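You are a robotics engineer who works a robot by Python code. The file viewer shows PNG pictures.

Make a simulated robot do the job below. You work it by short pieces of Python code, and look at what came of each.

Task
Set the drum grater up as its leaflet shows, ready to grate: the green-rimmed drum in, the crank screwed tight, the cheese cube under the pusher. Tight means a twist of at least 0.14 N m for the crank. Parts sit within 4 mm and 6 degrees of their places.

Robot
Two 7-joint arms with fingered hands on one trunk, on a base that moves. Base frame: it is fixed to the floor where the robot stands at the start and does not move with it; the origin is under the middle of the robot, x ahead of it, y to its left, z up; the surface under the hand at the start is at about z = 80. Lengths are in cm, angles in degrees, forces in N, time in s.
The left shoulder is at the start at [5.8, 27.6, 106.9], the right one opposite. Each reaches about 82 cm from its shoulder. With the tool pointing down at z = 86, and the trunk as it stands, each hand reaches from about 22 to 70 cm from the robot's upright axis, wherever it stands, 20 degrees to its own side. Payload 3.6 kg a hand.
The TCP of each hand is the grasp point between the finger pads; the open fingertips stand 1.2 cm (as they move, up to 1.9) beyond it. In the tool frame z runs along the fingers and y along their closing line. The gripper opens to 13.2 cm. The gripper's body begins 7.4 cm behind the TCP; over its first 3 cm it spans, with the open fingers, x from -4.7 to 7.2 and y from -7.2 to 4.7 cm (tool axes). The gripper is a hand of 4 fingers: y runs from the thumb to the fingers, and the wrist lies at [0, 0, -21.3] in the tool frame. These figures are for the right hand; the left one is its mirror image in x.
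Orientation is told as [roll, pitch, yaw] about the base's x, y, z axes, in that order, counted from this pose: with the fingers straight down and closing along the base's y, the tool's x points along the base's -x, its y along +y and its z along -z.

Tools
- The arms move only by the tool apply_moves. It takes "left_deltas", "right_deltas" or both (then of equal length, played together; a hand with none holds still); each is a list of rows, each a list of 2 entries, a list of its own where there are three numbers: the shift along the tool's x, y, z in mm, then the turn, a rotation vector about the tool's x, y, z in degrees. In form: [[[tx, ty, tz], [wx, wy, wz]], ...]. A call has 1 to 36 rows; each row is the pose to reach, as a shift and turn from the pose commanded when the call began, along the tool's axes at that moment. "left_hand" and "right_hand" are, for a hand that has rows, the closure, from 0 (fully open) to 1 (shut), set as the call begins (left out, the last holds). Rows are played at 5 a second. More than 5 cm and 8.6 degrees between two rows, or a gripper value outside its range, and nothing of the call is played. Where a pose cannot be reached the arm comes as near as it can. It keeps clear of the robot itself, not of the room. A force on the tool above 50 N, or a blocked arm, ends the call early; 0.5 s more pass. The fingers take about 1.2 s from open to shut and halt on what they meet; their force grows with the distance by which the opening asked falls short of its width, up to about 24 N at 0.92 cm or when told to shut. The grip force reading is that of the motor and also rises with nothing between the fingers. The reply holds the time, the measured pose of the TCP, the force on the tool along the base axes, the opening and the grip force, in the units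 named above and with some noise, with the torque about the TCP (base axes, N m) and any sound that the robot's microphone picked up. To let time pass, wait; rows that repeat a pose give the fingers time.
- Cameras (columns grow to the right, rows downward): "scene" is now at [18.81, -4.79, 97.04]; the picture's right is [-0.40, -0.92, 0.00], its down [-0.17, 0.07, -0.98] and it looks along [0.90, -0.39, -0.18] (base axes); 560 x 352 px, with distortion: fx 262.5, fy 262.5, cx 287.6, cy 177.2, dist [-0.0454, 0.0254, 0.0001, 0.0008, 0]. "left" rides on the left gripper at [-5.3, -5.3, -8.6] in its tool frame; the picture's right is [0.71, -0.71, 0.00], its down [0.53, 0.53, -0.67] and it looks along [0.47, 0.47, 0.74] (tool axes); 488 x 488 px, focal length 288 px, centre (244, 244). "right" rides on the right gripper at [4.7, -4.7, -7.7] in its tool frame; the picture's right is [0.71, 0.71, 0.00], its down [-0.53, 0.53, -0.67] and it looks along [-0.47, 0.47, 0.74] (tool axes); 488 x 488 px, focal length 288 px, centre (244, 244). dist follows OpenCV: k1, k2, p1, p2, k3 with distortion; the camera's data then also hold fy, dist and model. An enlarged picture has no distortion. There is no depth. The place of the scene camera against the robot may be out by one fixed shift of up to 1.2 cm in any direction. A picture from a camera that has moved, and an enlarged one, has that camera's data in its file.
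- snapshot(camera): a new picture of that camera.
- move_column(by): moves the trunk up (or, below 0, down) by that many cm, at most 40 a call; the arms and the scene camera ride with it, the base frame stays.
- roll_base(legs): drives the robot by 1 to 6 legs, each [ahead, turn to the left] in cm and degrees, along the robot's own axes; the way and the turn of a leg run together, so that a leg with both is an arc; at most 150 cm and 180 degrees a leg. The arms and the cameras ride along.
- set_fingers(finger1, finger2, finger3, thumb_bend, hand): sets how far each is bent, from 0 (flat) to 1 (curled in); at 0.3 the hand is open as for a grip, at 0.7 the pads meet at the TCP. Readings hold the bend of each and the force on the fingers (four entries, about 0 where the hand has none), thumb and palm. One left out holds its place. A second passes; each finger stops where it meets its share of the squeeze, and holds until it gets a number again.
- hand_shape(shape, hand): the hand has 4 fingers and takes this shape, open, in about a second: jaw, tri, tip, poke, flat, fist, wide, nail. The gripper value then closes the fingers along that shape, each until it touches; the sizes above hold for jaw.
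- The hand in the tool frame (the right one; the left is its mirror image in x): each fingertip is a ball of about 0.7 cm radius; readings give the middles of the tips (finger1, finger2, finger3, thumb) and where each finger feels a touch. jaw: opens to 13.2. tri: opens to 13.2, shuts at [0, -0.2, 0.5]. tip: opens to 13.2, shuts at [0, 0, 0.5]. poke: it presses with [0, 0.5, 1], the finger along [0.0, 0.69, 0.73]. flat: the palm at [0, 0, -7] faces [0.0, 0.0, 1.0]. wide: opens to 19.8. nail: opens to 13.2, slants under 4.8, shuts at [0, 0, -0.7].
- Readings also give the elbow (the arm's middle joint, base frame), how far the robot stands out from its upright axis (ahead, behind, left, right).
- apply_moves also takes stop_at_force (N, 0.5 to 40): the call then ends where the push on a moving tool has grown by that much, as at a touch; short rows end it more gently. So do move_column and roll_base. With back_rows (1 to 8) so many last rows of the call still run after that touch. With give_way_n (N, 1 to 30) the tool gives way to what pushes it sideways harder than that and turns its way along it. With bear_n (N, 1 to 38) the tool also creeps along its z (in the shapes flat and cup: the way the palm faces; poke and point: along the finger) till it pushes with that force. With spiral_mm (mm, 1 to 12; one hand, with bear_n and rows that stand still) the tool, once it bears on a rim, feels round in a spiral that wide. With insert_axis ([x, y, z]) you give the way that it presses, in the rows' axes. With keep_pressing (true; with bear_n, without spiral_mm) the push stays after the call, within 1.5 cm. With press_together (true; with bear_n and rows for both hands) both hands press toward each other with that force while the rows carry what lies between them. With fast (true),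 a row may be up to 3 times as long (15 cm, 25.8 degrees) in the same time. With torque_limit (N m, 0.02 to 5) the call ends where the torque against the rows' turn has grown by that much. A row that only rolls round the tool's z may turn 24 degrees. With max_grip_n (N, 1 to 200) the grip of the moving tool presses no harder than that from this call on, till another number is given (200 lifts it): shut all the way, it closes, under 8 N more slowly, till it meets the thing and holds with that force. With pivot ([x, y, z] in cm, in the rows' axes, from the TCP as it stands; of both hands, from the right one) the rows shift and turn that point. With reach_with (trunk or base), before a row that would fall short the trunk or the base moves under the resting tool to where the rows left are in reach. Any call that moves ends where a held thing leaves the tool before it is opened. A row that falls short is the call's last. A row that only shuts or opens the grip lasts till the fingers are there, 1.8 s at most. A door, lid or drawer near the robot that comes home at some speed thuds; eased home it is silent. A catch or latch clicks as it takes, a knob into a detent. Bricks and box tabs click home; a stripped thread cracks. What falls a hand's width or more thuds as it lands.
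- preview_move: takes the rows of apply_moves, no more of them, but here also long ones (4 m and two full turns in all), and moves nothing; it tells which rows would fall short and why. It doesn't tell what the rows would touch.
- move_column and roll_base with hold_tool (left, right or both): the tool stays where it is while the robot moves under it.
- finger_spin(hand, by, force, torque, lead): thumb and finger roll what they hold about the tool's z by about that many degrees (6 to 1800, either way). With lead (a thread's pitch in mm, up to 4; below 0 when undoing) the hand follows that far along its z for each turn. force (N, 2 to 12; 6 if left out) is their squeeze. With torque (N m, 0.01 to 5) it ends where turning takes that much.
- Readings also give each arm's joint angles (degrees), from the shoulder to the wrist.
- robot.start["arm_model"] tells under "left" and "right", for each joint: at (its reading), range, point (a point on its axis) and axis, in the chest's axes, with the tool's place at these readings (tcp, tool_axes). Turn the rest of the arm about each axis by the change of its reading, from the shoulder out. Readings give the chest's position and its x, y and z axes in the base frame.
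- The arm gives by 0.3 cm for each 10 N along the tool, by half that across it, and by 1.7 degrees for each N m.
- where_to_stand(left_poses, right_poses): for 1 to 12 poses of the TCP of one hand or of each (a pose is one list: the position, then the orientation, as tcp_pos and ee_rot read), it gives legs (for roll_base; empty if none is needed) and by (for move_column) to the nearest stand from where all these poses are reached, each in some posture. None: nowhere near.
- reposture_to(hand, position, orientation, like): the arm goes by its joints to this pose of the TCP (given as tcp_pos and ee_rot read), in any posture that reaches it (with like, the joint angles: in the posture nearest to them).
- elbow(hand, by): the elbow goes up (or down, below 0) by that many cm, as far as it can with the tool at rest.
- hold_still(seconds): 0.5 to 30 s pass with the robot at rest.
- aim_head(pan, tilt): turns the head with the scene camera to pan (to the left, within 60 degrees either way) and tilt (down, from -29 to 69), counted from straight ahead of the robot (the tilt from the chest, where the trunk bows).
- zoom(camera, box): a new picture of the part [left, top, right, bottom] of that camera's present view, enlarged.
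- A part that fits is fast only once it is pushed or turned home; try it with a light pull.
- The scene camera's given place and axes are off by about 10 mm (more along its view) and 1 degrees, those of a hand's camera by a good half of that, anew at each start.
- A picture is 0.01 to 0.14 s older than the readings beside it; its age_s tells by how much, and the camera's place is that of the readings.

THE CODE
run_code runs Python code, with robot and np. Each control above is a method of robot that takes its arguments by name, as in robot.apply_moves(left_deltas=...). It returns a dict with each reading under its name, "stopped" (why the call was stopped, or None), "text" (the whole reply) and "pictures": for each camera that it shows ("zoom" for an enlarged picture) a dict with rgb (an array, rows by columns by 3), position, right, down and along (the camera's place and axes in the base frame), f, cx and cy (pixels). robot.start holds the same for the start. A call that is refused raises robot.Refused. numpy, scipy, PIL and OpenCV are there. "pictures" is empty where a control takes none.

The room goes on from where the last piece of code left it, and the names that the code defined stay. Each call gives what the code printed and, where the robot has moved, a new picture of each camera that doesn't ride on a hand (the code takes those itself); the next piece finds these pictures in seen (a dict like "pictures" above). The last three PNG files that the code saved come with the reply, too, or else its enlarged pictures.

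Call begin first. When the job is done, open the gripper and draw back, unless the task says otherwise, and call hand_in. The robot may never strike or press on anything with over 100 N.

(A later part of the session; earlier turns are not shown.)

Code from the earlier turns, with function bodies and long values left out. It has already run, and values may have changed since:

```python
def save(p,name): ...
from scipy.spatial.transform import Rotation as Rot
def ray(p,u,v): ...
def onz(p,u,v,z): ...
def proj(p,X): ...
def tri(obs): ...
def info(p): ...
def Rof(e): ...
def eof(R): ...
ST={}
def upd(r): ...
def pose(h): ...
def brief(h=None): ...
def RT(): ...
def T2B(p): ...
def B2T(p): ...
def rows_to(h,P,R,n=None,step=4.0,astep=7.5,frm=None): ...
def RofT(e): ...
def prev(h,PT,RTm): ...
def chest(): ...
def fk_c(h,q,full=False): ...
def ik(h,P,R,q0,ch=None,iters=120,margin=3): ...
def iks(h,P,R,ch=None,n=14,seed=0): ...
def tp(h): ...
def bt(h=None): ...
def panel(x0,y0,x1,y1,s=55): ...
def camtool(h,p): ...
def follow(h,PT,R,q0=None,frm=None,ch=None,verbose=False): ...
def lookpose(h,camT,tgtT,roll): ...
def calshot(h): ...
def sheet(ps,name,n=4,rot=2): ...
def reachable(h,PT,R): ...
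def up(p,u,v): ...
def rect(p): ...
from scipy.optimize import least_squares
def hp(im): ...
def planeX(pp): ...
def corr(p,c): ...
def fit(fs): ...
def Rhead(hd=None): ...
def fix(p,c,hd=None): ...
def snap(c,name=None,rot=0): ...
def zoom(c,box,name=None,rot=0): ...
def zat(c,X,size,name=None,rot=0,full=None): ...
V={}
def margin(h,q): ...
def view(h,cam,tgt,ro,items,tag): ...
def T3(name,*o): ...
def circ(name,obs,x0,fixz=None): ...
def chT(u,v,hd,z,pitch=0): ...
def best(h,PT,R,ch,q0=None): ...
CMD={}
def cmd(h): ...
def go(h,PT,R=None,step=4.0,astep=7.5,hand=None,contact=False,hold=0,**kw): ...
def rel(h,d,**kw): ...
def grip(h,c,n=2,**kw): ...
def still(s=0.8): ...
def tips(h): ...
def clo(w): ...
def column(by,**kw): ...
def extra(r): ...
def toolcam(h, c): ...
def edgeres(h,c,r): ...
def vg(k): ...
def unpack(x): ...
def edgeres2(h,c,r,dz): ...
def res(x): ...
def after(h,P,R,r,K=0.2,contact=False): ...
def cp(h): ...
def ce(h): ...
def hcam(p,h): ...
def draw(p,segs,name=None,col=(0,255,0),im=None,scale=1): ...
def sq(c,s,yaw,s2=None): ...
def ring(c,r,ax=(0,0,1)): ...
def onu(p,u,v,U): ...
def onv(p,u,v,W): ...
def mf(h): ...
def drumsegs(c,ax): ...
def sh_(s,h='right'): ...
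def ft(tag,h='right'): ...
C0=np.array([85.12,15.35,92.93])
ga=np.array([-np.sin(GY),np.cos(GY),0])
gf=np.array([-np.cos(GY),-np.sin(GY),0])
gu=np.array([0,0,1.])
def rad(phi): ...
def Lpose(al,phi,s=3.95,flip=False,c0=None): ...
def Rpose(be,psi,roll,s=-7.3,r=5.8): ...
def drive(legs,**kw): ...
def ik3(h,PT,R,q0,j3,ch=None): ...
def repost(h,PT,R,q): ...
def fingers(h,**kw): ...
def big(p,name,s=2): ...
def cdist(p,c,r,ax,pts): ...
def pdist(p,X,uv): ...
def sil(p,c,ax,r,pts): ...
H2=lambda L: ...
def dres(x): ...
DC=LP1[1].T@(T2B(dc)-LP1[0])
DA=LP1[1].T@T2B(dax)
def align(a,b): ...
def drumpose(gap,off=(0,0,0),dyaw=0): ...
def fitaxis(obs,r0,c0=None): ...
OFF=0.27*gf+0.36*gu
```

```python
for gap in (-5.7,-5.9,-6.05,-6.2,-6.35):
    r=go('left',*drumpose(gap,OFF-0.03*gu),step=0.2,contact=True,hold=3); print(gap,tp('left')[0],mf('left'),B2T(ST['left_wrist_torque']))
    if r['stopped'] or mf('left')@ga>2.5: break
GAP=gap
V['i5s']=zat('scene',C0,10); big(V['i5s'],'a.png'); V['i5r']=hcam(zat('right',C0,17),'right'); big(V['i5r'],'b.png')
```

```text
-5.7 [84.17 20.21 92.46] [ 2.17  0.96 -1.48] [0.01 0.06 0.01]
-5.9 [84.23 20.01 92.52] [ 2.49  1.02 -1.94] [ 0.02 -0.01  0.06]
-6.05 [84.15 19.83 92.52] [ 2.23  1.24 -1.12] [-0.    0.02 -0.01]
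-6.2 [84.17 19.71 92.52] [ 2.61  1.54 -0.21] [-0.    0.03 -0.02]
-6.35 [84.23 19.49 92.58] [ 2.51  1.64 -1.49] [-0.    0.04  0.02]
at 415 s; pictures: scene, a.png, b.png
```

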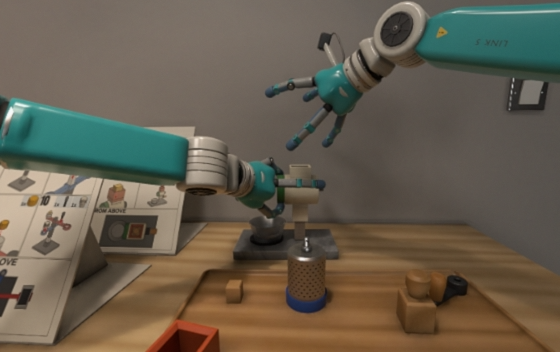

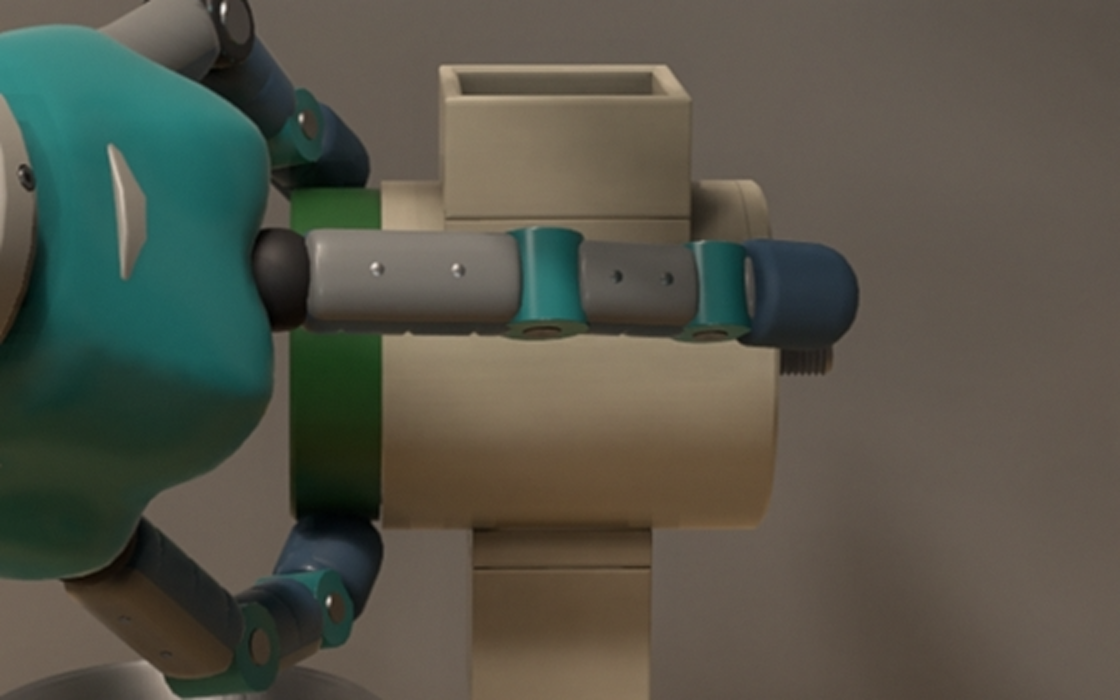

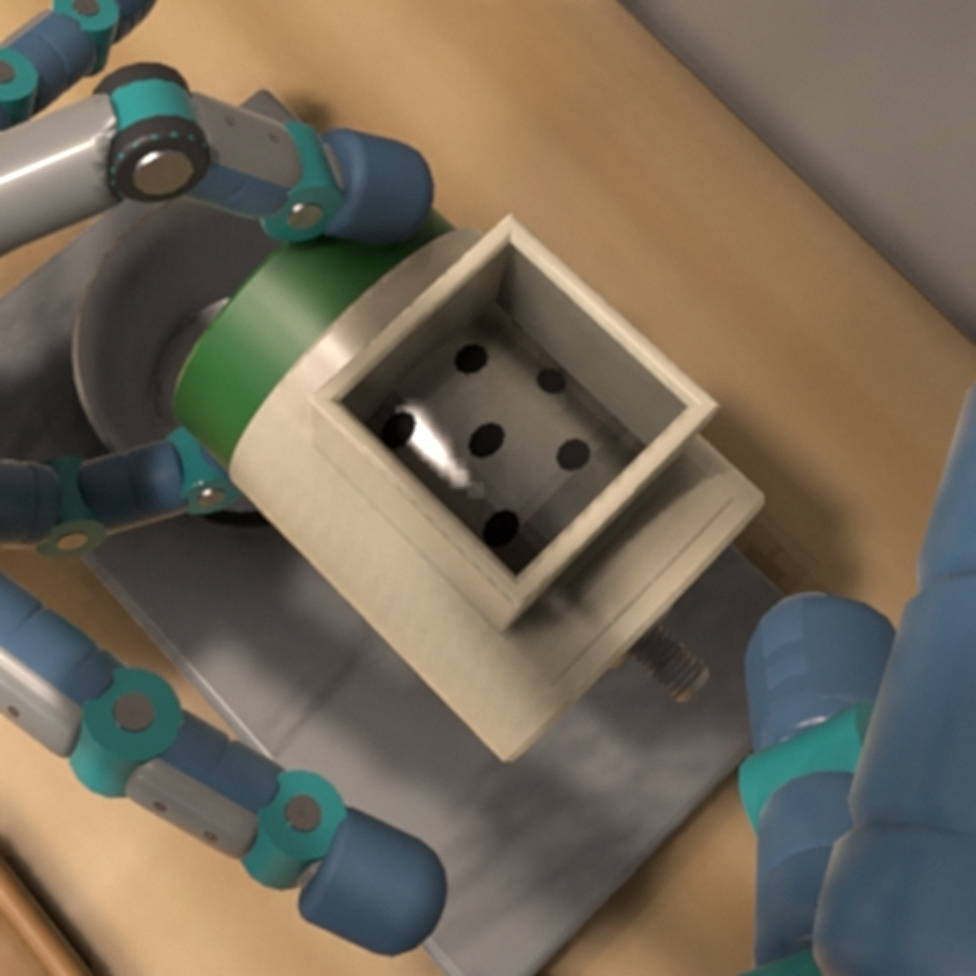

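```python
def torq(h,n=4):
    "mean force and torque about the drum's axis (positive: about +ga)"
    Fs=[];Ts=[]
    for i in range(n):
        upd(robot.hold_still(seconds=0.5)); Fs.append(mf(h)); Ts.append(B2T(ST[h+'_wrist_torque']))
    F=np.mean(Fs,0); T=np.mean(Ts,0); return F,T,float((T+np.cross((tp(h)[0]-C0)/100,F))@ga)
def arc(h,ang,n=None,adv=0,c=None,hold=0,**kw):
    "turn the tool about the drum's axis by ang (about +ga), advancing adv along ga"
    P,R=cmd(h); cB=T2B(C0 if c is None else c); aB=T2B(ga); n=n or int(max(1,np.ceil(abs(ang)/6))); rows=[]
    for i in range(1,n+1):
        Q=Rot.from_rotvec(aB*ang*i/n,degrees=True).as_matrix(); Pn=cB+Q@(P-cB)+aB*adv*i/n; Rn=Q@R
        rows.append([(10*R.T@(Pn-P)).tolist(),Rot.from_matrix(R.T@Rn).as_rotvec(degrees=True).tolist()])
    r=upd(robot.apply_moves(**{h+'_deltas':rows+[rows[-1]]*hold},**kw)); extra(r)
    if r['stopped']: print('STOPPED',r['stopped'])
    after(h,Pn,Rn,r,contact=True); return r
rel('left',[0.1,0,0.03],contact=True); print(torq('left',2))
V['t0']=hcam(zat('right',C0,17),'right')
arc('left',-12,n=4,torque_limit=0.2); print(torq('left')); bt('left')
V['t1']=hcam(zat('right',C0,17),'right'); sheet([V['t0'],V['t1']],'a.png',n=2,rot=0)
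```

```text
(array([ 1.07,  1.94, -2.04]), array([ 0.09, -0.01, -0.02]), -0.027621062631059727)
(array([ 2.35,  1.16, -2.65]), array([ 0.11,  0.06, -0.03]), 0.025616520983936436)
left T [84.37 19.64 92.45] [-79.1   7.6  65.3] F [ 2.09  1.85 -2.1 ] Tq [ 0.11  0.07 -0.05] w 8.95 ff [0.0, 17.8, 0.1, 0.1, 16.1, 0.0] 
   q [65.2, 28.6, -67.2, 68.1, -13.0, -23.7, -85.0] elb [ 45.17  48.87 102.11]
t 420.0 stopped None base [12.38 13.43] 0.2 chest [ 13.46  13.81 112.52]
at 420 s; pictures: scene, a.png
```

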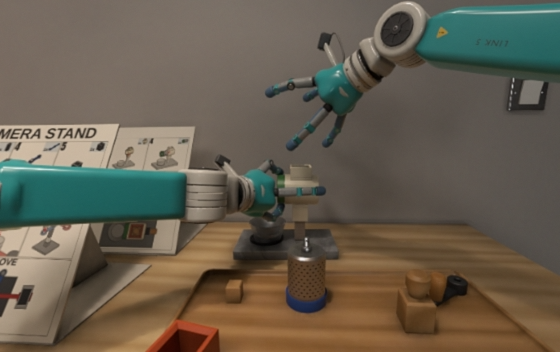

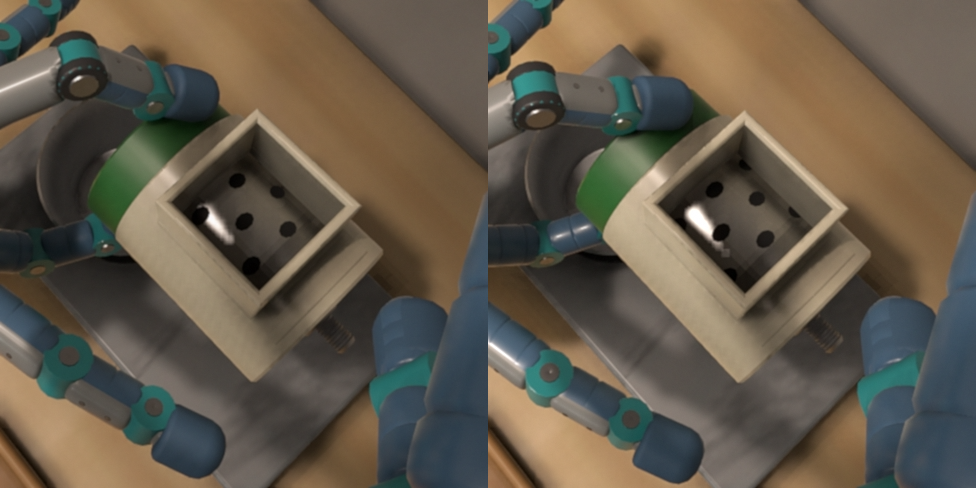

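```python
t=tips('left'); m=(t[1]+t[3])/2; print('pinch middle',m,'rel axis',(m-C0)@gf,(m-C0)@gu,(m-C0)@ga)
P,R=cmd('left'); m2=B2T(P+R@(DC+0.7*DA)); print('by camera',(m2-C0)@gf,(m2-C0)@gu,(m2-C0)@ga, ST['left_bend'])
arc('left',12,n=3)
fingers('left',finger2=0.44,thumb_bend=0.44); still(0.6); bt('left'); print(ST['left_fingertips'],ST['left_bend'])
V['i6s']=zat('scene',C0,10); big(V['i6s'],'a.png')
for seq in ([(50,25),(50,12),(50,35),(50,58),(50,35),(50,12)],):
    q=None;frm=None
    for al,phi in seq:
        P,R=Lpose(al,phi,4.05); q,w,pts=follow('left',P,R,q,frm); frm=(T2B(P),R); print(al,phi,q,round(w,2),B2T(pts[3]))
```

```text
pinch middle [84.93 19.49 93.12] rel axis 0.02407303025179983 0.18660970411639255 4.148070147790437
by camera 0.24121210086777198 0.3167713993577621 3.8959868207467276 [0.05, 0.59, 0.0, 0.5]
left T [84.19 19.47 92.52] [-68.5  12.9  67.1] F [-0.    0.45 -0.9 ] Tq [-0.02 -0.    0.01] w 9.41 ff [0.1, 0.1, 0.0, 0.0, 0.1, 0.0] 
   q [76.3, 32.2, -80.6, 68.8, 14.0, -23.6, -88.3] elb [ 47.03  48.81 108.08]
t 422.8 stopped None base [12.38 13.43] 0.2 chest [ 13.38  13.8  112.52]
[[-9.61, 0.02, -0.98], [0.08, 4.95, 0.48], [9.82, -0.02, -1.19], [-0.03, -4.9, 0.49]] [0.05, 0.44, 0.0, 0.45]
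50 25 [ 78.4   33.38 -86.03  60.92  18.68  -2.08 -90.28] 0.0 [ 47.16  49.16 108.94]
50 12 [  63.37   28.97  -61.95   61.06   -0.09   -2.88 -103.63] 0.01 [ 44.91  49.31 101.52]
50 35 [  91.33   31.33 -108.64   57.14   33.19    5.96  -77.83] 0.01 [ 48.19  46.4  114.57]
50 58 [  99.35   16.19 -144.     30.55   32.8    39.52  -29.88] 0.01 [ 48.42  38.56 115.53]
50 35 [  91.5    31.26 -109.03   57.09   34.64    6.1   -78.95] 0.01 [ 48.2   46.34 114.64]
50 12 [  63.15   28.83  -61.45   61.03    5.05   -2.87 -109.21] 0.01 [ 44.87  49.28 101.42]
at 423 s; pictures: scene, a.png
```

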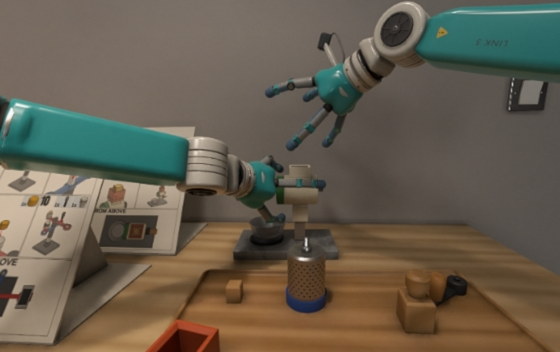

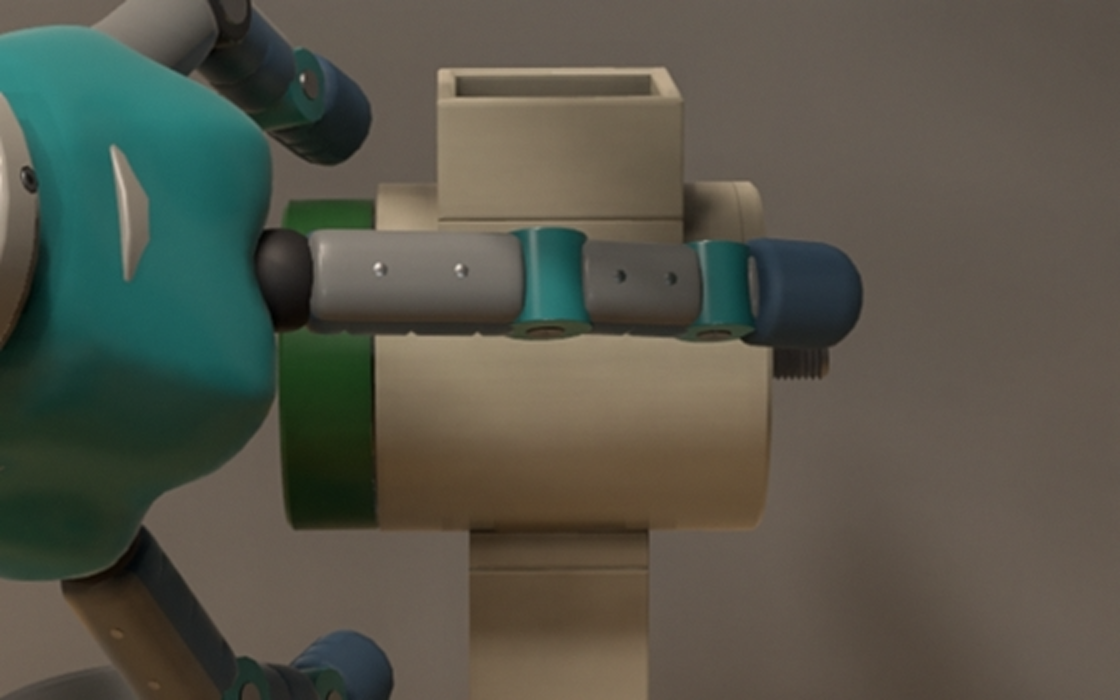

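```python
C0L=C0+0.13*gf+0.15*gu
fingers('left',finger2=0.48,thumb_bend=0.48,finger3=0.0)
go('left',*Lpose(54,25,4.05,c0=C0L),astep=4,stop_at_force=3); bt('left')
HUB=np.array([68.3,-8.65,80.75]); KAZ=122.6
def crankR(be,rollz,az):
    d=np.array([np.cos(np.radians(az)),np.sin(np.radians(az)),0]); be=np.radians(be); a=-gu
    z=np.cos(be)*a-np.sin(be)*d; x=np.sin(be)*a+np.cos(be)*d; y=np.cross(z,x)
    return RT()@np.array([x,y,z]).T@Rot.from_euler('z',rollz,degrees=True).as_matrix(),z,d
RC,zC,dC=crankR(17,135,KAZ); KN=HUB+5.75*dC+[0,0,2.85]
print(eof(RT().T@RC),KN)
q,w,pts=follow('right',KN-12*zC,RC); print(q,w); q,w,pts=follow('right',KN-0.5*zC,RC,q,(T2B(KN-12*zC),RC)); print(q,w,B2T(pts[3]))
if reachable('right',KN-14*zC,RC):
    go('right',KN-14*zC,RC,hand=clo(9)); go('right',KN-9*zC); still(0.6); bt('right')
    upd(robot.aim_head(pan=-25,tilt=28)); still(0.5)
    V['c1r']=hcam(zat('right',HUB+3*dC+[0,0,2],12),'right'); V['c1s']=zat('scene',HUB+3*dC+[0,0,2],8); big(V['c1r'],'a.png'); big(V['c1s'],'b.png')
```

```text
left T [84.32 19.61 93.06] [-69.7  14.3  58.9] F [ 0.4   0.76 -0.4 ] Tq [-0.01  0.   -0.03] w 9.11 ff [0.0, 0.0, 0.0, 0.1, 0.1, 0.0] 
   q [78.0, 34.1, -84.1, 65.3, 17.1, -10.1, -90.1] elb [ 46.81  49.37 108.88]
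t 424.6 stopped None base [12.38 13.43] 0.2 chest [ 13.4   13.81 112.52]
[ 12.2   11.93 168.88] [65.2  -3.81 83.6 ]
[  84.74   36.79  -68.1    90.94 -104.66  103.59   -8.73] 0.010338404219880904
[  75.14   35.91  -74.08   85.76 -113.83   92.34  -12.53] 0.0035142301574829244 [ 46.9  -22.97 108.3 ]
right T [63.65 -1.68 92.17] [ 11.9  12.2 168.9] F [0.45 0.   0.3 ] Tq [-0.01  0.03 -0.01] w 9.01 ff [0.0, 0.0, 0.0, 0.0, 0.1, 0.0] 
   q [86.2, 38.3, -75.2, 91.0, -103.1, 96.7, -7.9] elb [ 47.64 -22.61 114.51]
t 428.5 stopped None base [12.38 13.43] 0.2 chest [ 13.35  13.63 112.4 ]
at 430 s; pictures: scene, a.png, b.png
```

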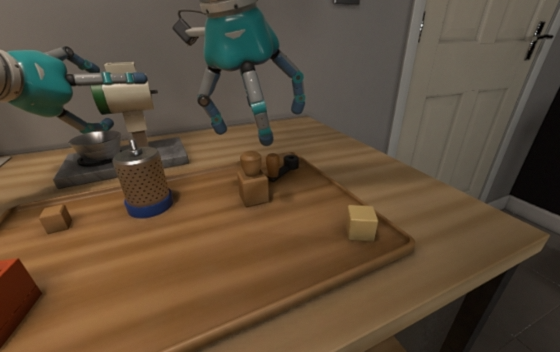

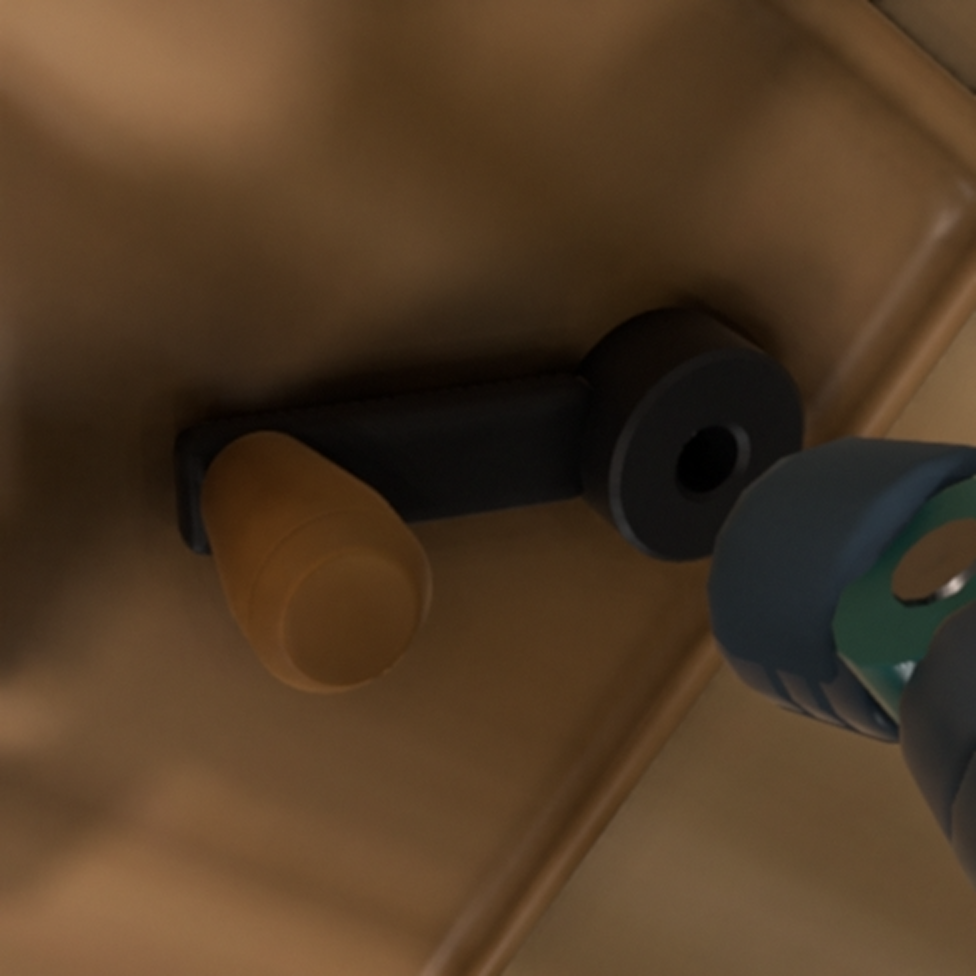

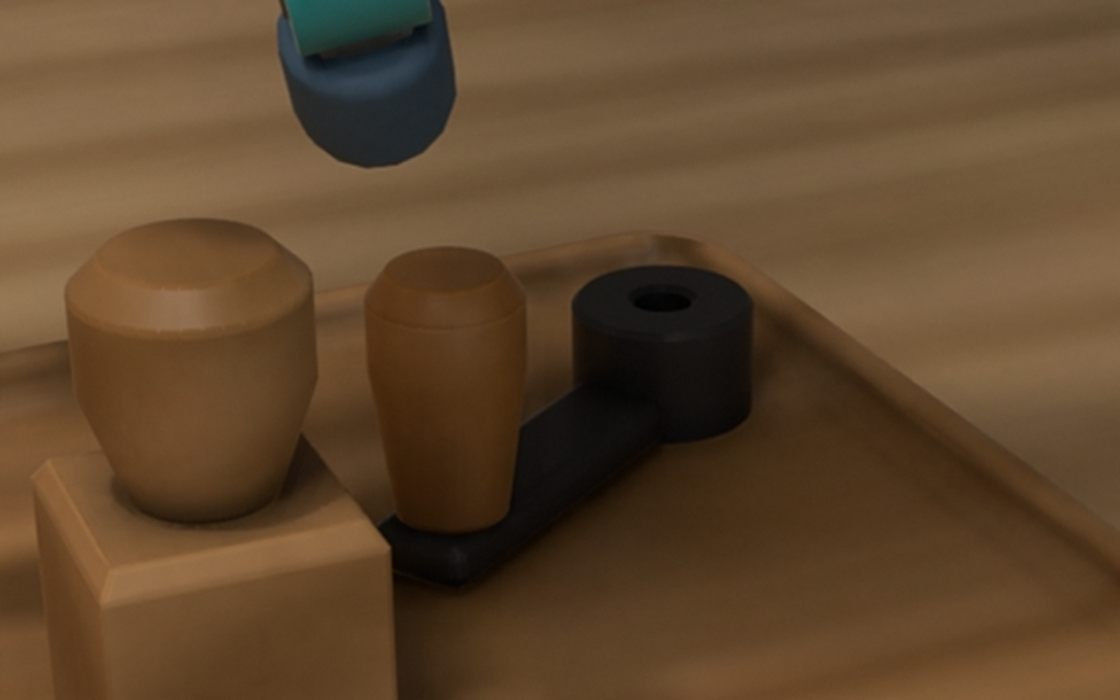

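```python
pr,ps=V['c1r'],V['c1s']
print('hole',tri([(pr,713/2,459/2),(ps,663/2,299/2)]),'knob top',tri([(pr,352/2,617/2),(ps,445/2,270/2)]))
for z in (82.5,82.6): print(z,onz(pr,713/2,459/2,z),onz(ps,663/2,299/2,z))
circ('hub top',[('c1r',H2([(610,490),(730,350),(804,420),(680,561),(650,388)]))],[68,-8.6,82.5,1.4],fixz=82.45)
circ('hub bottom',[('c1s',H2([(752,410),(665,443),(720,433)]))],[68,-8.6,82.5,1.4],fixz=80.8)
circ('knob top',[('c1r',H2([(286,625),(360,549),(420,605),(345,685)]))],[65,-3.8,85,.8],fixz=85.15)
for (a,b,y) in [(365,527,305),(369,524,375),(396,510,515)]:
    A_=onu(ps,a/2,y/2,65.2+0.5); B_=onu(ps,b/2,y/2,65.2-0.5); o,d1=ray(ps,a/2,y/2);o,d2=ray(ps,b/2,y/2); print('knob z',(A_[2]+B_[2])/2,'dia',np.linalg.norm(d1-d2)*np.linalg.norm((A_+B_)/2-o))
print('arm',onz(pr,178/2,432/2,81.3),onz(pr,193/2,552/2,81.3),onz(pr,575/2,497/2,81.35),onz(pr,580/2,376/2,81.35))
print('pusher',onz(ps,103/2,605/2,84.6),onz(ps,390/2,548/2,84.6),onz(ps,34/2,475/2,84.6),onz(ps,190/2,253/2,87.8))
```

```text
hole (array([68.53, -8.79, 82.49]), [0.19, 0.19]) knob top (array([65.33, -3.99, 85.06]), [0.18, 0.18])
82.5 [68.51 -9.02 82.5 ] [68.3  -8.52 82.5 ]
82.6 [68.51 -8.94 82.6 ] [68.1  -8.42 82.6 ]
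hub top [68.47 -8.98 82.5   1.38] rms 0.014
hub bottom [68.39 -8.44 82.5   1.51] rms 0.0
knob top [65.3  -4.17 85.31  0.79] rms 0.01
knob z 84.53140937783971 dia 2.1594268266188656
knob z 83.50681941144363 dia 2.0899189142951857
knob z 81.36715650539432 dia 1.5750972186945722
arm [65.44 -2.92 81.3 ] [64.19 -3.86 81.3 ] [67.13 -8.33 81.35] [68.42 -7.36 81.35]
pusher [59.13  2.79 84.6 ] [59.   -0.53 84.6 ] [62.54  2.6  84.6 ] [60.82  1.   87.8 ]
at 430 s; pictures: none, as the robot has not moved
```

```python
def fingerpts(P,R,w):
    r=w/2+0.65; prof=np.array([[r,0.5],[r+1.1,-0.8],[min(r+2.1,5.9),-3.2],[3.3,-7.2]]); prof=np.vstack([np.linspace(prof[i],prof[i+1],6) for i in range(3)])
    Rt=RT().T@R
    return [np.array([P+Rt@np.array([a*d[0],a*d[1],b]) for a,b in prof]) for d in [(1,0),(0,1),(-1,0),(0,-1)]]
HUB=np.array([68.48,-9.0,80.75]); KAZ=123.4; RC,zC,dC=crankR(17,135,KAZ); KN=HUB+5.78*dC+[0,0,3.15]
def clr_pusher(pts):
    d=[]
    for p in pts:
        k=np.hypot(max(np.hypot(p[0]-60.8,p[1]-0.7)-1.55,0),max(p[2]-87.6,0)); b=np.linalg.norm(np.maximum(np.abs(p-[60.8,0.7,82.8])-[1.65,1.65,2.0],0)); d.append(min(k,b))
    return round(min(d),2)
for back in (6,4,2,0.5): print(back,[clr_pusher(f) for f in fingerpts(KN-back*zC,RC,3.8)],[clr_pusher(f) for f in fingerpts(KN-0.5*zC+(back-0.5)*gu,RC,3.8)])
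```

```text
6 [np.float64(6.08), np.float64(5.56), np.float64(2.0), np.float64(2.95)] [np.float64(7.57), np.float64(7.14), np.float64(3.33), np.float64(4.21)]
4 [np.float64(6.25), np.float64(5.74), np.float64(1.47), np.float64(2.98)] [np.float64(7.17), np.float64(6.76), np.float64(2.36), np.float64(3.63)]
2 [np.float64(6.14), np.float64(5.77), np.float64(1.39), np.float64(3.18)] [np.float64(6.55), np.float64(6.21), np.float64(1.7), np.float64(3.4)]
0.5 [np.float64(6.45), np.float64(6.1), np.float64(1.43), np.float64(3.05)] [np.float64(6.45), np.float64(6.1), np.float64(1.43), np.float64(3.05)]
at 430 s; pictures: none, as the robot has not moved
```

```python
PK=KN-0.5*zC
go('right',PK+[0,0,7],RC,hand=clo(3.9),hold=2); go('right',PK+[0,0,3],step=2)
go('right',PK,step=0.8,stop_at_force=2); still(0.5); bt('right'); print(tips('right'))
V['c2r']=hcam(snap('right'),'right'); V['c2s']=zat('scene',KN,9); big(V['c2r'],'a.png'); big(V['c2s'],'b.png')
```

```text
right T [65.16 -3.97 84.46] [ 11.9  12.1 169.3] F [0.31 0.72 0.1 ] Tq [ 0.02  0.   -0.01] w 3.89 ff [0.0, 0.1, 0.0, 0.0, 0.0, 0.0] 
   q [79.4, 37.8, -79.3, 87.0, -109.5, 88.8, -11.4] elb [ 46.97 -23.44 110.45]
t 434.4 stopped None base [12.38 13.43] 0.2 chest [ 13.36  13.63 112.4 ]
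[[67.67 -4.52 84.53]
 [64.66 -6.49 84.54]
 [62.72 -3.6  83.46]
 [65.8  -1.7  83.48]]
at 434 s; pictures: scene, a.png, b.png
```

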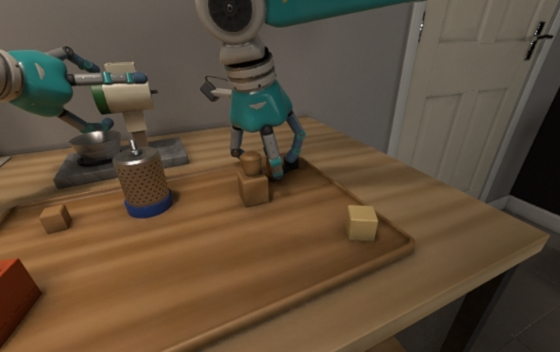

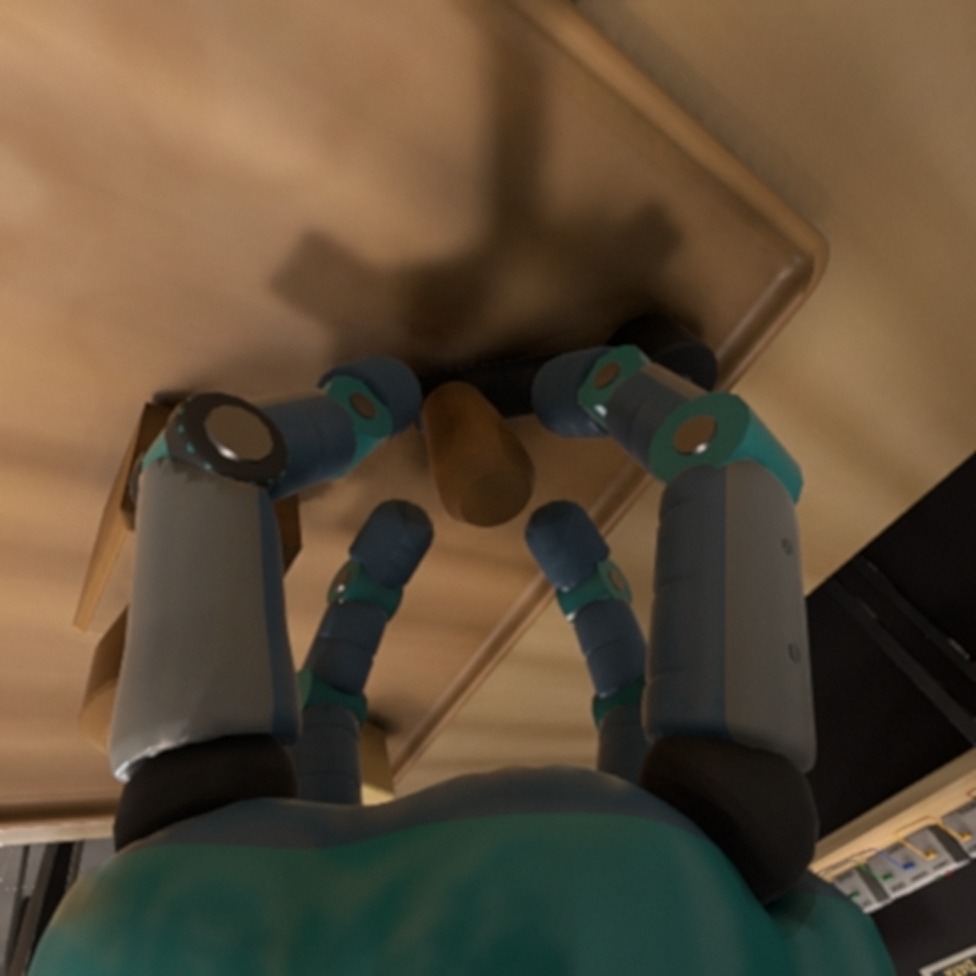

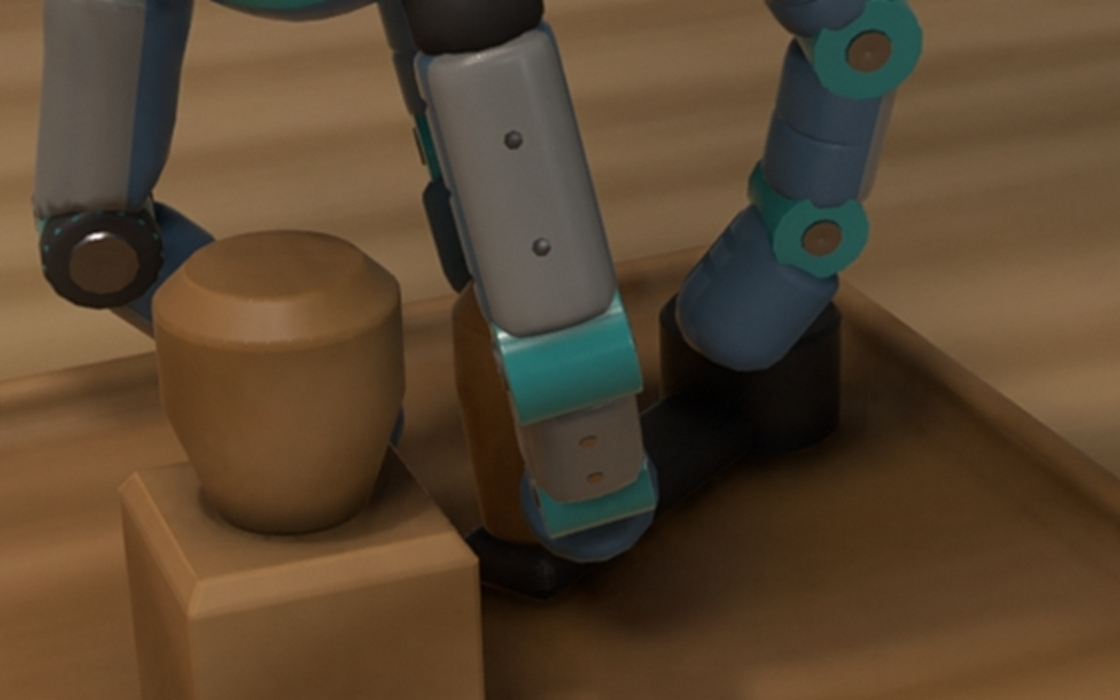

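```python
rel('right',[0,0,-0.2],stop_at_force=2)
grip('right',1.0,n=6,max_grip_n=18); bt('right'); print(ST['right_fingertips'],ST.get('right_touch')); CG=cmd('right')
V['c3r']=hcam(snap('right'),'right')
rel('right',[0,0,3],step=1); rel('right',[0,0,7],step=2.5); still(0.6); bt('right'); print(ST['right_fingertips'],mf('right'))
V['c4r']=hcam(snap('right'),'right'); V['c4s']=zat('scene',KN+[1.5,-2.5,9],10); sheet([V['c3r'],V['c4r']],'a.png',n=2,rot=0); big(V['c4s'],'b.png')
```

```text
right T [65.19 -4.09 84.28] [ 11.8  12.1 169.3] F [ 0.01 -0.67  0.6 ] Tq [ 0.02  0.01 -0.02] w 1.57 ff [14.6, 17.5, 13.6, 0.1, 18.0, 0.0] 
   q [79.2, 37.7, -79.3, 86.6, -109.6, 88.6, -11.5] elb [ 47.23 -23.04 110.06]
t 436.9 stopped None base [12.38 13.43] 0.2 chest [ 13.36  13.63 112.4 ]
[[1.54, 0.06, 0.43], [-0.02, 1.77, 0.46], [-1.41, -0.01, 0.36], [0.04, -1.21, 0.5]] [[1.22, 0.07, 0.39], [0.1, 1.38, 0.55], [-0.96, 0.12, 0.5], [0.03, -0.78, 0.47]]
right T [65.31 -3.92 94.27] [ 11.8  12.1 169.3] F [-0.57 -1.3  -0.4 ] Tq [0.01 0.02 0.01] w 1.58 ff [15.7, 17.5, 14.6, 0.0, 17.4, 0.0] 
   q [87.6, 41.5, -74.2, 89.3, -101.6, 97.1, -13.2] elb [ 46.91 -23.62 115.81]
t 439.5 stopped None base [12.38 13.43] 0.2 chest [ 13.36  13.63 112.39]
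[[1.64, 0.02, 0.5], [-0.02, 1.77, 0.46], [-1.41, -0.01, 0.36], [0.04, -1.21, 0.5]] [ 0.34 -0.01 -0.39]
at 439 s; pictures: scene, a.png, b.png
```

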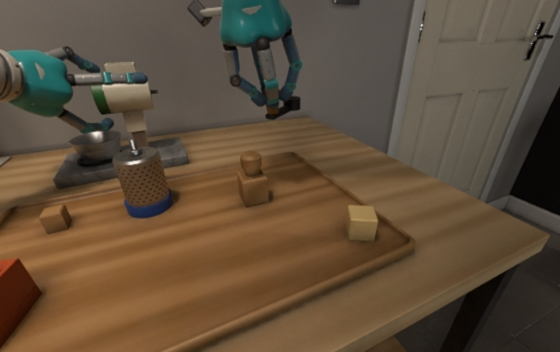

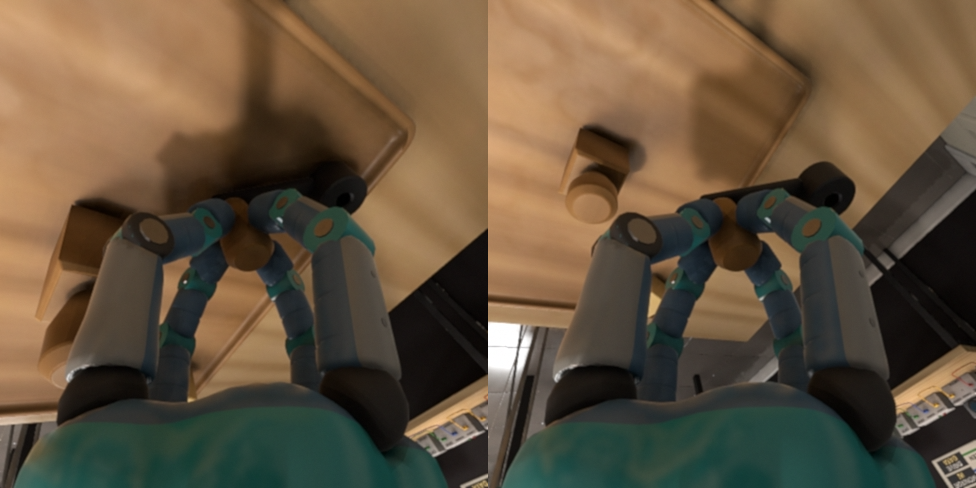

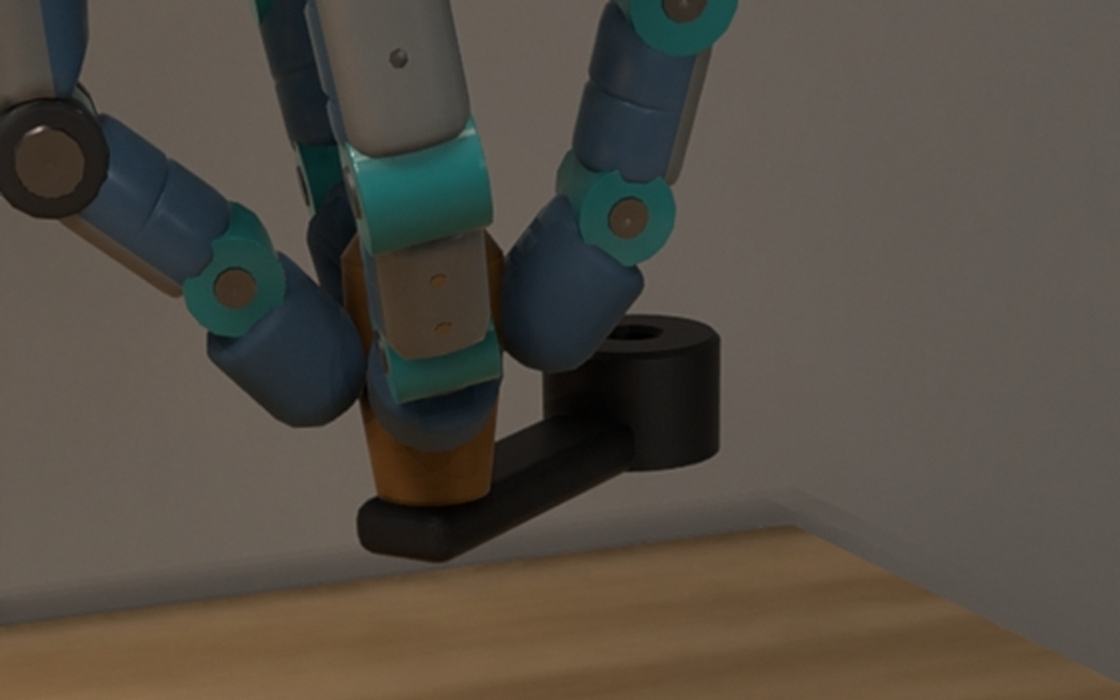

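```python
KO=CG[1].T@(T2B(HUB)-CG[0]); KA=CG[1].T@T2B(gu); KD=CG[1].T@T2B(dC)
def crankpose(s,psi,off=(0,0,0),c0=None):
    "hub's inner face at s along the drum axis"
    d=KD-KA*(KA@KD); d/=np.linalg.norm(d)
    Ft=np.array([KA,d,np.cross(KA,d)]).T; Fw=RT()@np.array([-ga,rad(psi),np.cross(-ga,rad(psi))]).T; R=Fw@Ft.T
    return (C0 if c0 is None else c0)+s*ga+np.array(off)-B2T(R@KO),R
q=None;frm=None
for P,R in [crankpose(-12,0,(-6,0,8)),crankpose(-8,0),crankpose(-4.9,0),crankpose(-4.9,-25),crankpose(-4.9,30)]:
    q,w,pts=follow('right',P,R,q,frm); frm=(T2B(P),R); print(P,q,round(w,2),'elb',B2T(pts[3]),'wr',B2T(pts[5]))
rel('right',[2,0,6])
if reachable('right',*crankpose(-12,0,(-6,0,8))):
    go('right',*crankpose(-12,0,(-6,0,8)),step=3,astep=6)
    if reachable('right',*crankpose(-8,0)): go('right',*crankpose(-8,0),step=2,stop_at_force=4)
upd(robot.aim_head(pan=-3,tilt=10)); still(0.6); bt('right')
V['k1s']=zat('scene',C0-6*ga,9); V['k1r']=hcam(zat('right',C0-6*ga,12),'right'); big(V['k1s'],'a.png'); big(V['k1r'],'b.png')
```

```text
[ 73.81  -0.34 100.92] [  48.44   35.87  -24.47   66.68  -48.34   57.26 -122.65] 0.01 elb [ 40.56 -28.04  97.67] wr [ 68.43 -20.94 100.87]
[79.65  3.66 92.92] [  67.44   16.76  -24.01   10.86  -45.46   74.19 -151.02] 0.2 elb [ 46.72 -15.57 102.94] wr [ 73.88 -16.88  93.02]
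[79.53  6.76 92.92] [  68.21   14.    -24.61   10.86  -45.15   71.52 -151.34] 0.12 elb [ 46.75 -13.97 102.92] wr [ 73.92 -13.81  92.96]
[80.09  6.78 90.42] [  66.71   10.91  -17.59    5.    -44.11   76.47 -169.  ] 4.82 elb [ 46.34 -12.88 101.93] wr [ 72.14 -13.33  88.83]
[80.32  6.79 95.89] [  75.78   15.    -29.24    6.35  -49.8    73.35 -115.99] 1.68 elb [ 47.93 -13.06 106.94] wr [ 75.74 -13.78  98.95]
  preview: right hand would fall short: row 3 (row 3: the arm is stretched; short by 0.5 cm and 0.0 degrees; the last pose is in reach with the trunk moved by -15.0 cm; with reach_with the robot looks for a place from which the rows are in reach)
right T [ 73.83  -0.22 100.9 ] [-90.2  44.7 165.1] F [ 0.26  0.81 -1.2 ] Tq [ 0.03  0.01 -0.02] w 1.53 ff [18.2, 18.6, 13.9, 0.0, 15.8, 0.0] 
   q [47.7, 34.7, -21.7, 67.5, -51.6, 58.2, -120.8] elb [ 40.43 -27.82  97.08]
t 446.3 stopped None base [12.38 13.43] 0.2 chest [ 13.36  13.63 112.4 ]
at 446 s; pictures: scene, a.png, b.png
```

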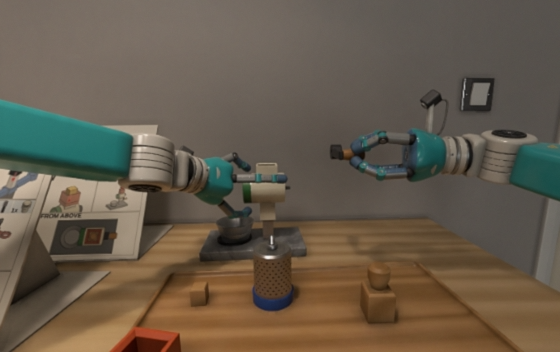

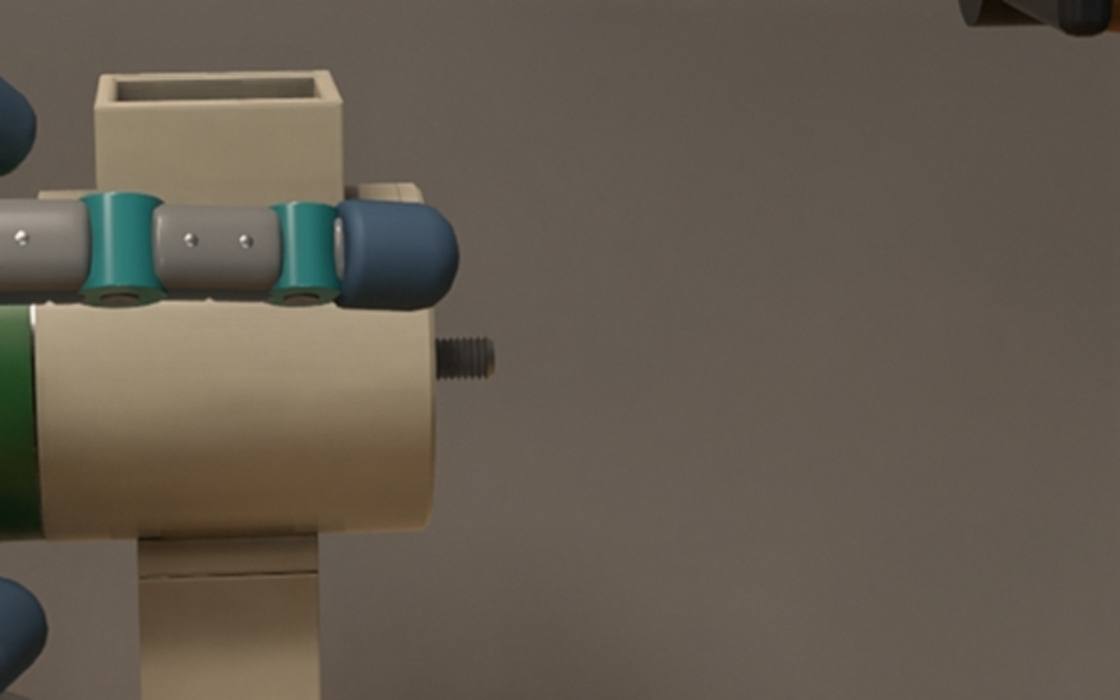

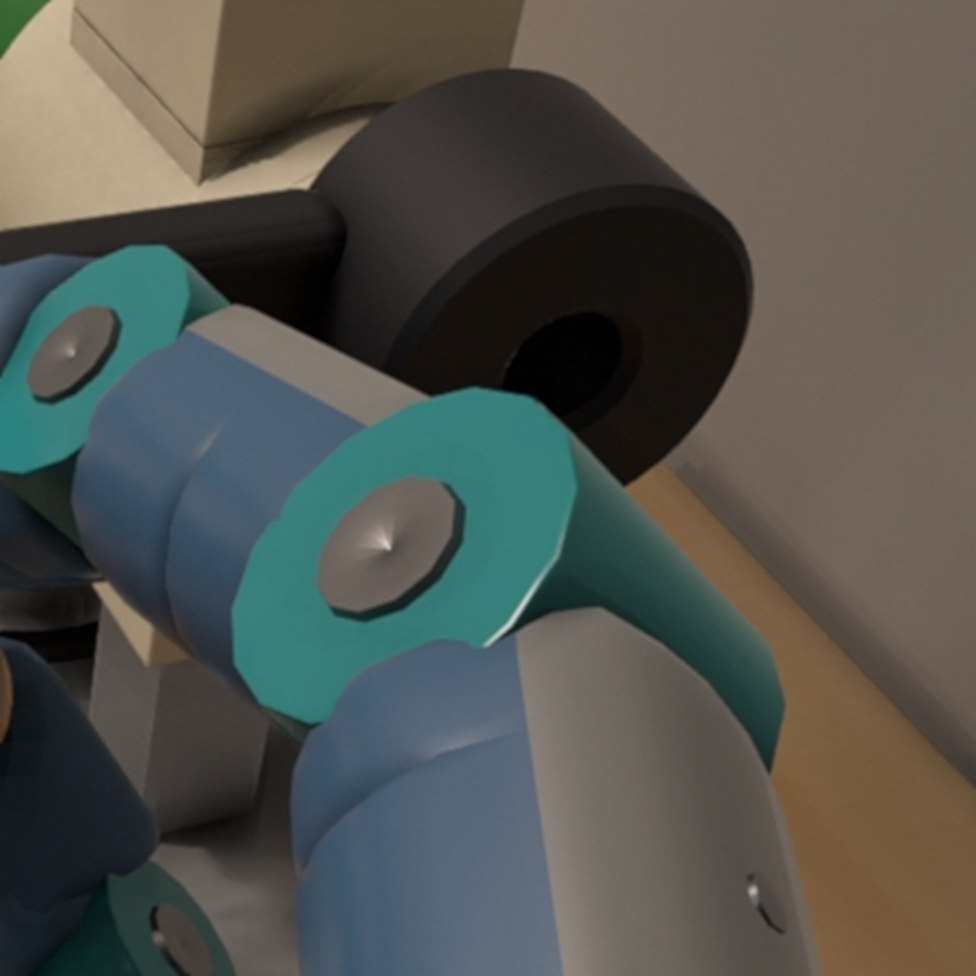

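```python
print(ST['stands out'])
for zc,dx,pt in [(104.8,2.0,4.5),(101.1,2.5,6.1),(98,3.0,7.6)]:
    ch=chT(12.3+dx,13.65,0.2,zc,pt); print(zc)
    for j3 in (-45,-70):
      for nm,(P,R) in dict(a=crankpose(-4.9,0),b=crankpose(-4.9,-20),c=crankpose(-4.9,30)).items():
        q,e,pts=ik3('right',P,R,[60,20,j3,40,-50,60,-130],j3,ch); print('  R',nm,q.round(),np.round(e,1),'elb',B2T(pts[3]))
    for j3 in (-80,):
      for nm,(P,R) in dict(a=Lpose(54,12,4.05),b=Lpose(54,30,4.05),c=Lpose(54,55,4.05)).items():
        q,e,pts=ik3('left',P,R,[78,34,j3,65,40,-20,-110],j3,ch); print('  L',nm,q.round(),np.round(e,1),'elb',B2T(pts[3]))
```

```text
[77.1, 25.9, 43.0, 48.9]
104.8
  R a [  66.   31.  -45.   47.  -28.   53. -137.] [0. 0.] elb [ 46.54 -22.26  95.05]
  R b [  67.   25.  -45.   33.  -20.   62. -167.] [0. 0.] elb [ 46.99 -19.07  94.36]
  R c [ 73.  31. -45.  44. -39.  58. -97.] [0. 0.] elb [ 47.86 -21.55  98.63]
  R a [  74.   36.  -70.   47.    2.   51. -149.] [0. 0.] elb [ 47.44 -23.26  98.86]
  R b [  75.   27.  -70.   29.    4.   64. -169.] [0.4 4. ] elb [ 48.12 -18.64  97.41]
  R c [  80.   36.  -70.   44.  -10.   54. -107.] [0. 0.] elb [ 48.32 -22.46 102.19]
  L a [ 81.  40. -80.  76.  -9. -17. -73.] [0. 0.] elb [ 47.56  51.83 102.75]
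  L b [  87.   40.  -80.   72.   60.  -18. -126.] [0. 0.] elb [ 48.07  50.95 105.83]
  L c [  94.   33.  -80.   50.  113.  -41. -162.] [0. 0.] elb [ 49.18  46.08 108.36]
101.1
  R a [  69.   35.  -45.   54.  -29.   50. -131.] [0. 0.] elb [ 47.03 -23.97  92.63]
  R b [  68.   30.  -45.   45.  -21.   56. -161.] [0. 0.] elb [ 47.21 -21.83  91.29]
  R c [ 76.  35. -45.  49. -40.  56. -91.] [0. 0.] elb [ 48.39 -22.88  96.37]
  R a [  78.   41.  -70.   54.    2.   47. -146.] [0. 0.] elb [ 47.81 -25.05  97.17]
  R b [  76.   35.  -70.   44.    6.   56. -169.] [0.2 2.3] elb [ 48.28 -22.46  95.32]
  R c [  84.   40.  -70.   50.  -11.   51. -103.] [0. 0.] elb [ 48.65 -23.85 100.47]
  L a [ 86.  43. -80.  80.   2. -19. -81.] [0. 0.] elb [ 48.02  52.61 101.47]
  L b [  92.   43.  -80.   74.   64.  -21. -127.] [0. 0.] elb [ 48.39  51.53 104.44]
  L c [  99.   35.  -80.   52.  114.  -43. -159.] [0. 0.] elb [ 49.46  46.58 106.79]
98
  R a [  72.   38.  -45.   59.  -30.   47. -126.] [0. 0.] elb [ 47.57 -25.13  90.81]
  R b [  70.   34.  -45.   52.  -21.   52. -156.] [0. 0.] elb [ 47.62 -23.49  89.15]
  R c [ 79.  38. -45.  53. -40.  55. -86.] [0. 0.] elb [ 48.92 -23.75  94.62]
  R a [  82.   44.  -70.   59.    2.   44. -143.] [0. 0.] elb [ 48.16 -26.23  95.8 ]
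  R b [  79.   40.  -70.   52.    8.   51. -169.] [0.1 0.9] elb [ 48.52 -24.43  93.65]
  R c [ 88.  44. -70.  53. -12.  50. -99.] [0. 0.] elb [ 48.96 -24.76  99.05]
  L a [ 91.  46. -80.  83.  10. -20. -86.] [0. 0.] elb [ 48.36  53.14 100.36]
  L b [  97.   45.  -80.   76.   68.  -23. -128.] [0. 0.] elb [ 48.63  51.9  103.23]
  L c [ 103.   37.  -80.   53.  114.  -46. -157.] [0. 0.] elb [ 49.69  46.84 105.42]
at 446 s; pictures: none, as the robot has not moved
```

```python
r=upd(robot.elbow(hand='right',by=10)); extra(r); CMD.clear(); bt('right')
column(-9,hold_tool='both'); bt()
upd(robot.aim_head(pan=-3,tilt=3))
print(reachable('right',*crankpose(-8,5)))
```

```text
right T [ 73.87  -0.23 100.88] [-90.3  44.7 165. ] F [ 0.41 -0.58 -0.6 ] Tq [-0.02 -0.    0.  ] w 1.53 ff [18.3, 18.6, 13.1, 0.1, 15.0, 0.1] 
   q [64.4, 51.1, -67.4, 67.4, 2.7, 47.8, -150.6] elb [ 42.24 -31.91 107.13]
t 448.0 stopped None base [12.38 13.43] 0.2 chest [ 13.36  13.78 112.9 ]
left T [84.24 19.7  93.27] [-69.4  14.4  58.9] F [0.49 0.36 0.  ] Tq [-0.    0.02  0.01] w 9.11 ff [0.0, 0.0, 0.0, 0.0, 0.1, 0.0] 
   q [94.3, 42.3, -92.2, 75.6, 30.5, -13.6, -90.0] elb [ 48.12  50.77 108.12]
right T [ 73.88  -0.24 100.94] [-90.3  44.8 165.1] F [-0.05  0.09  0.2 ] Tq [-0.    0.01 -0.03] w 1.5 ff [18.2, 18.2, 12.7, 0.0, 14.2, 0.1] 
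   q [75.6, 60.3, -68.9, 77.4, 4.8, 42.7, -142.3] elb [ 42.98 -33.97 103.43]
t 450.1 stopped None base [12.38 13.43] 0.2 chest [ 14.3   13.8  103.59]
True
at 451 s; pictures: scene
```

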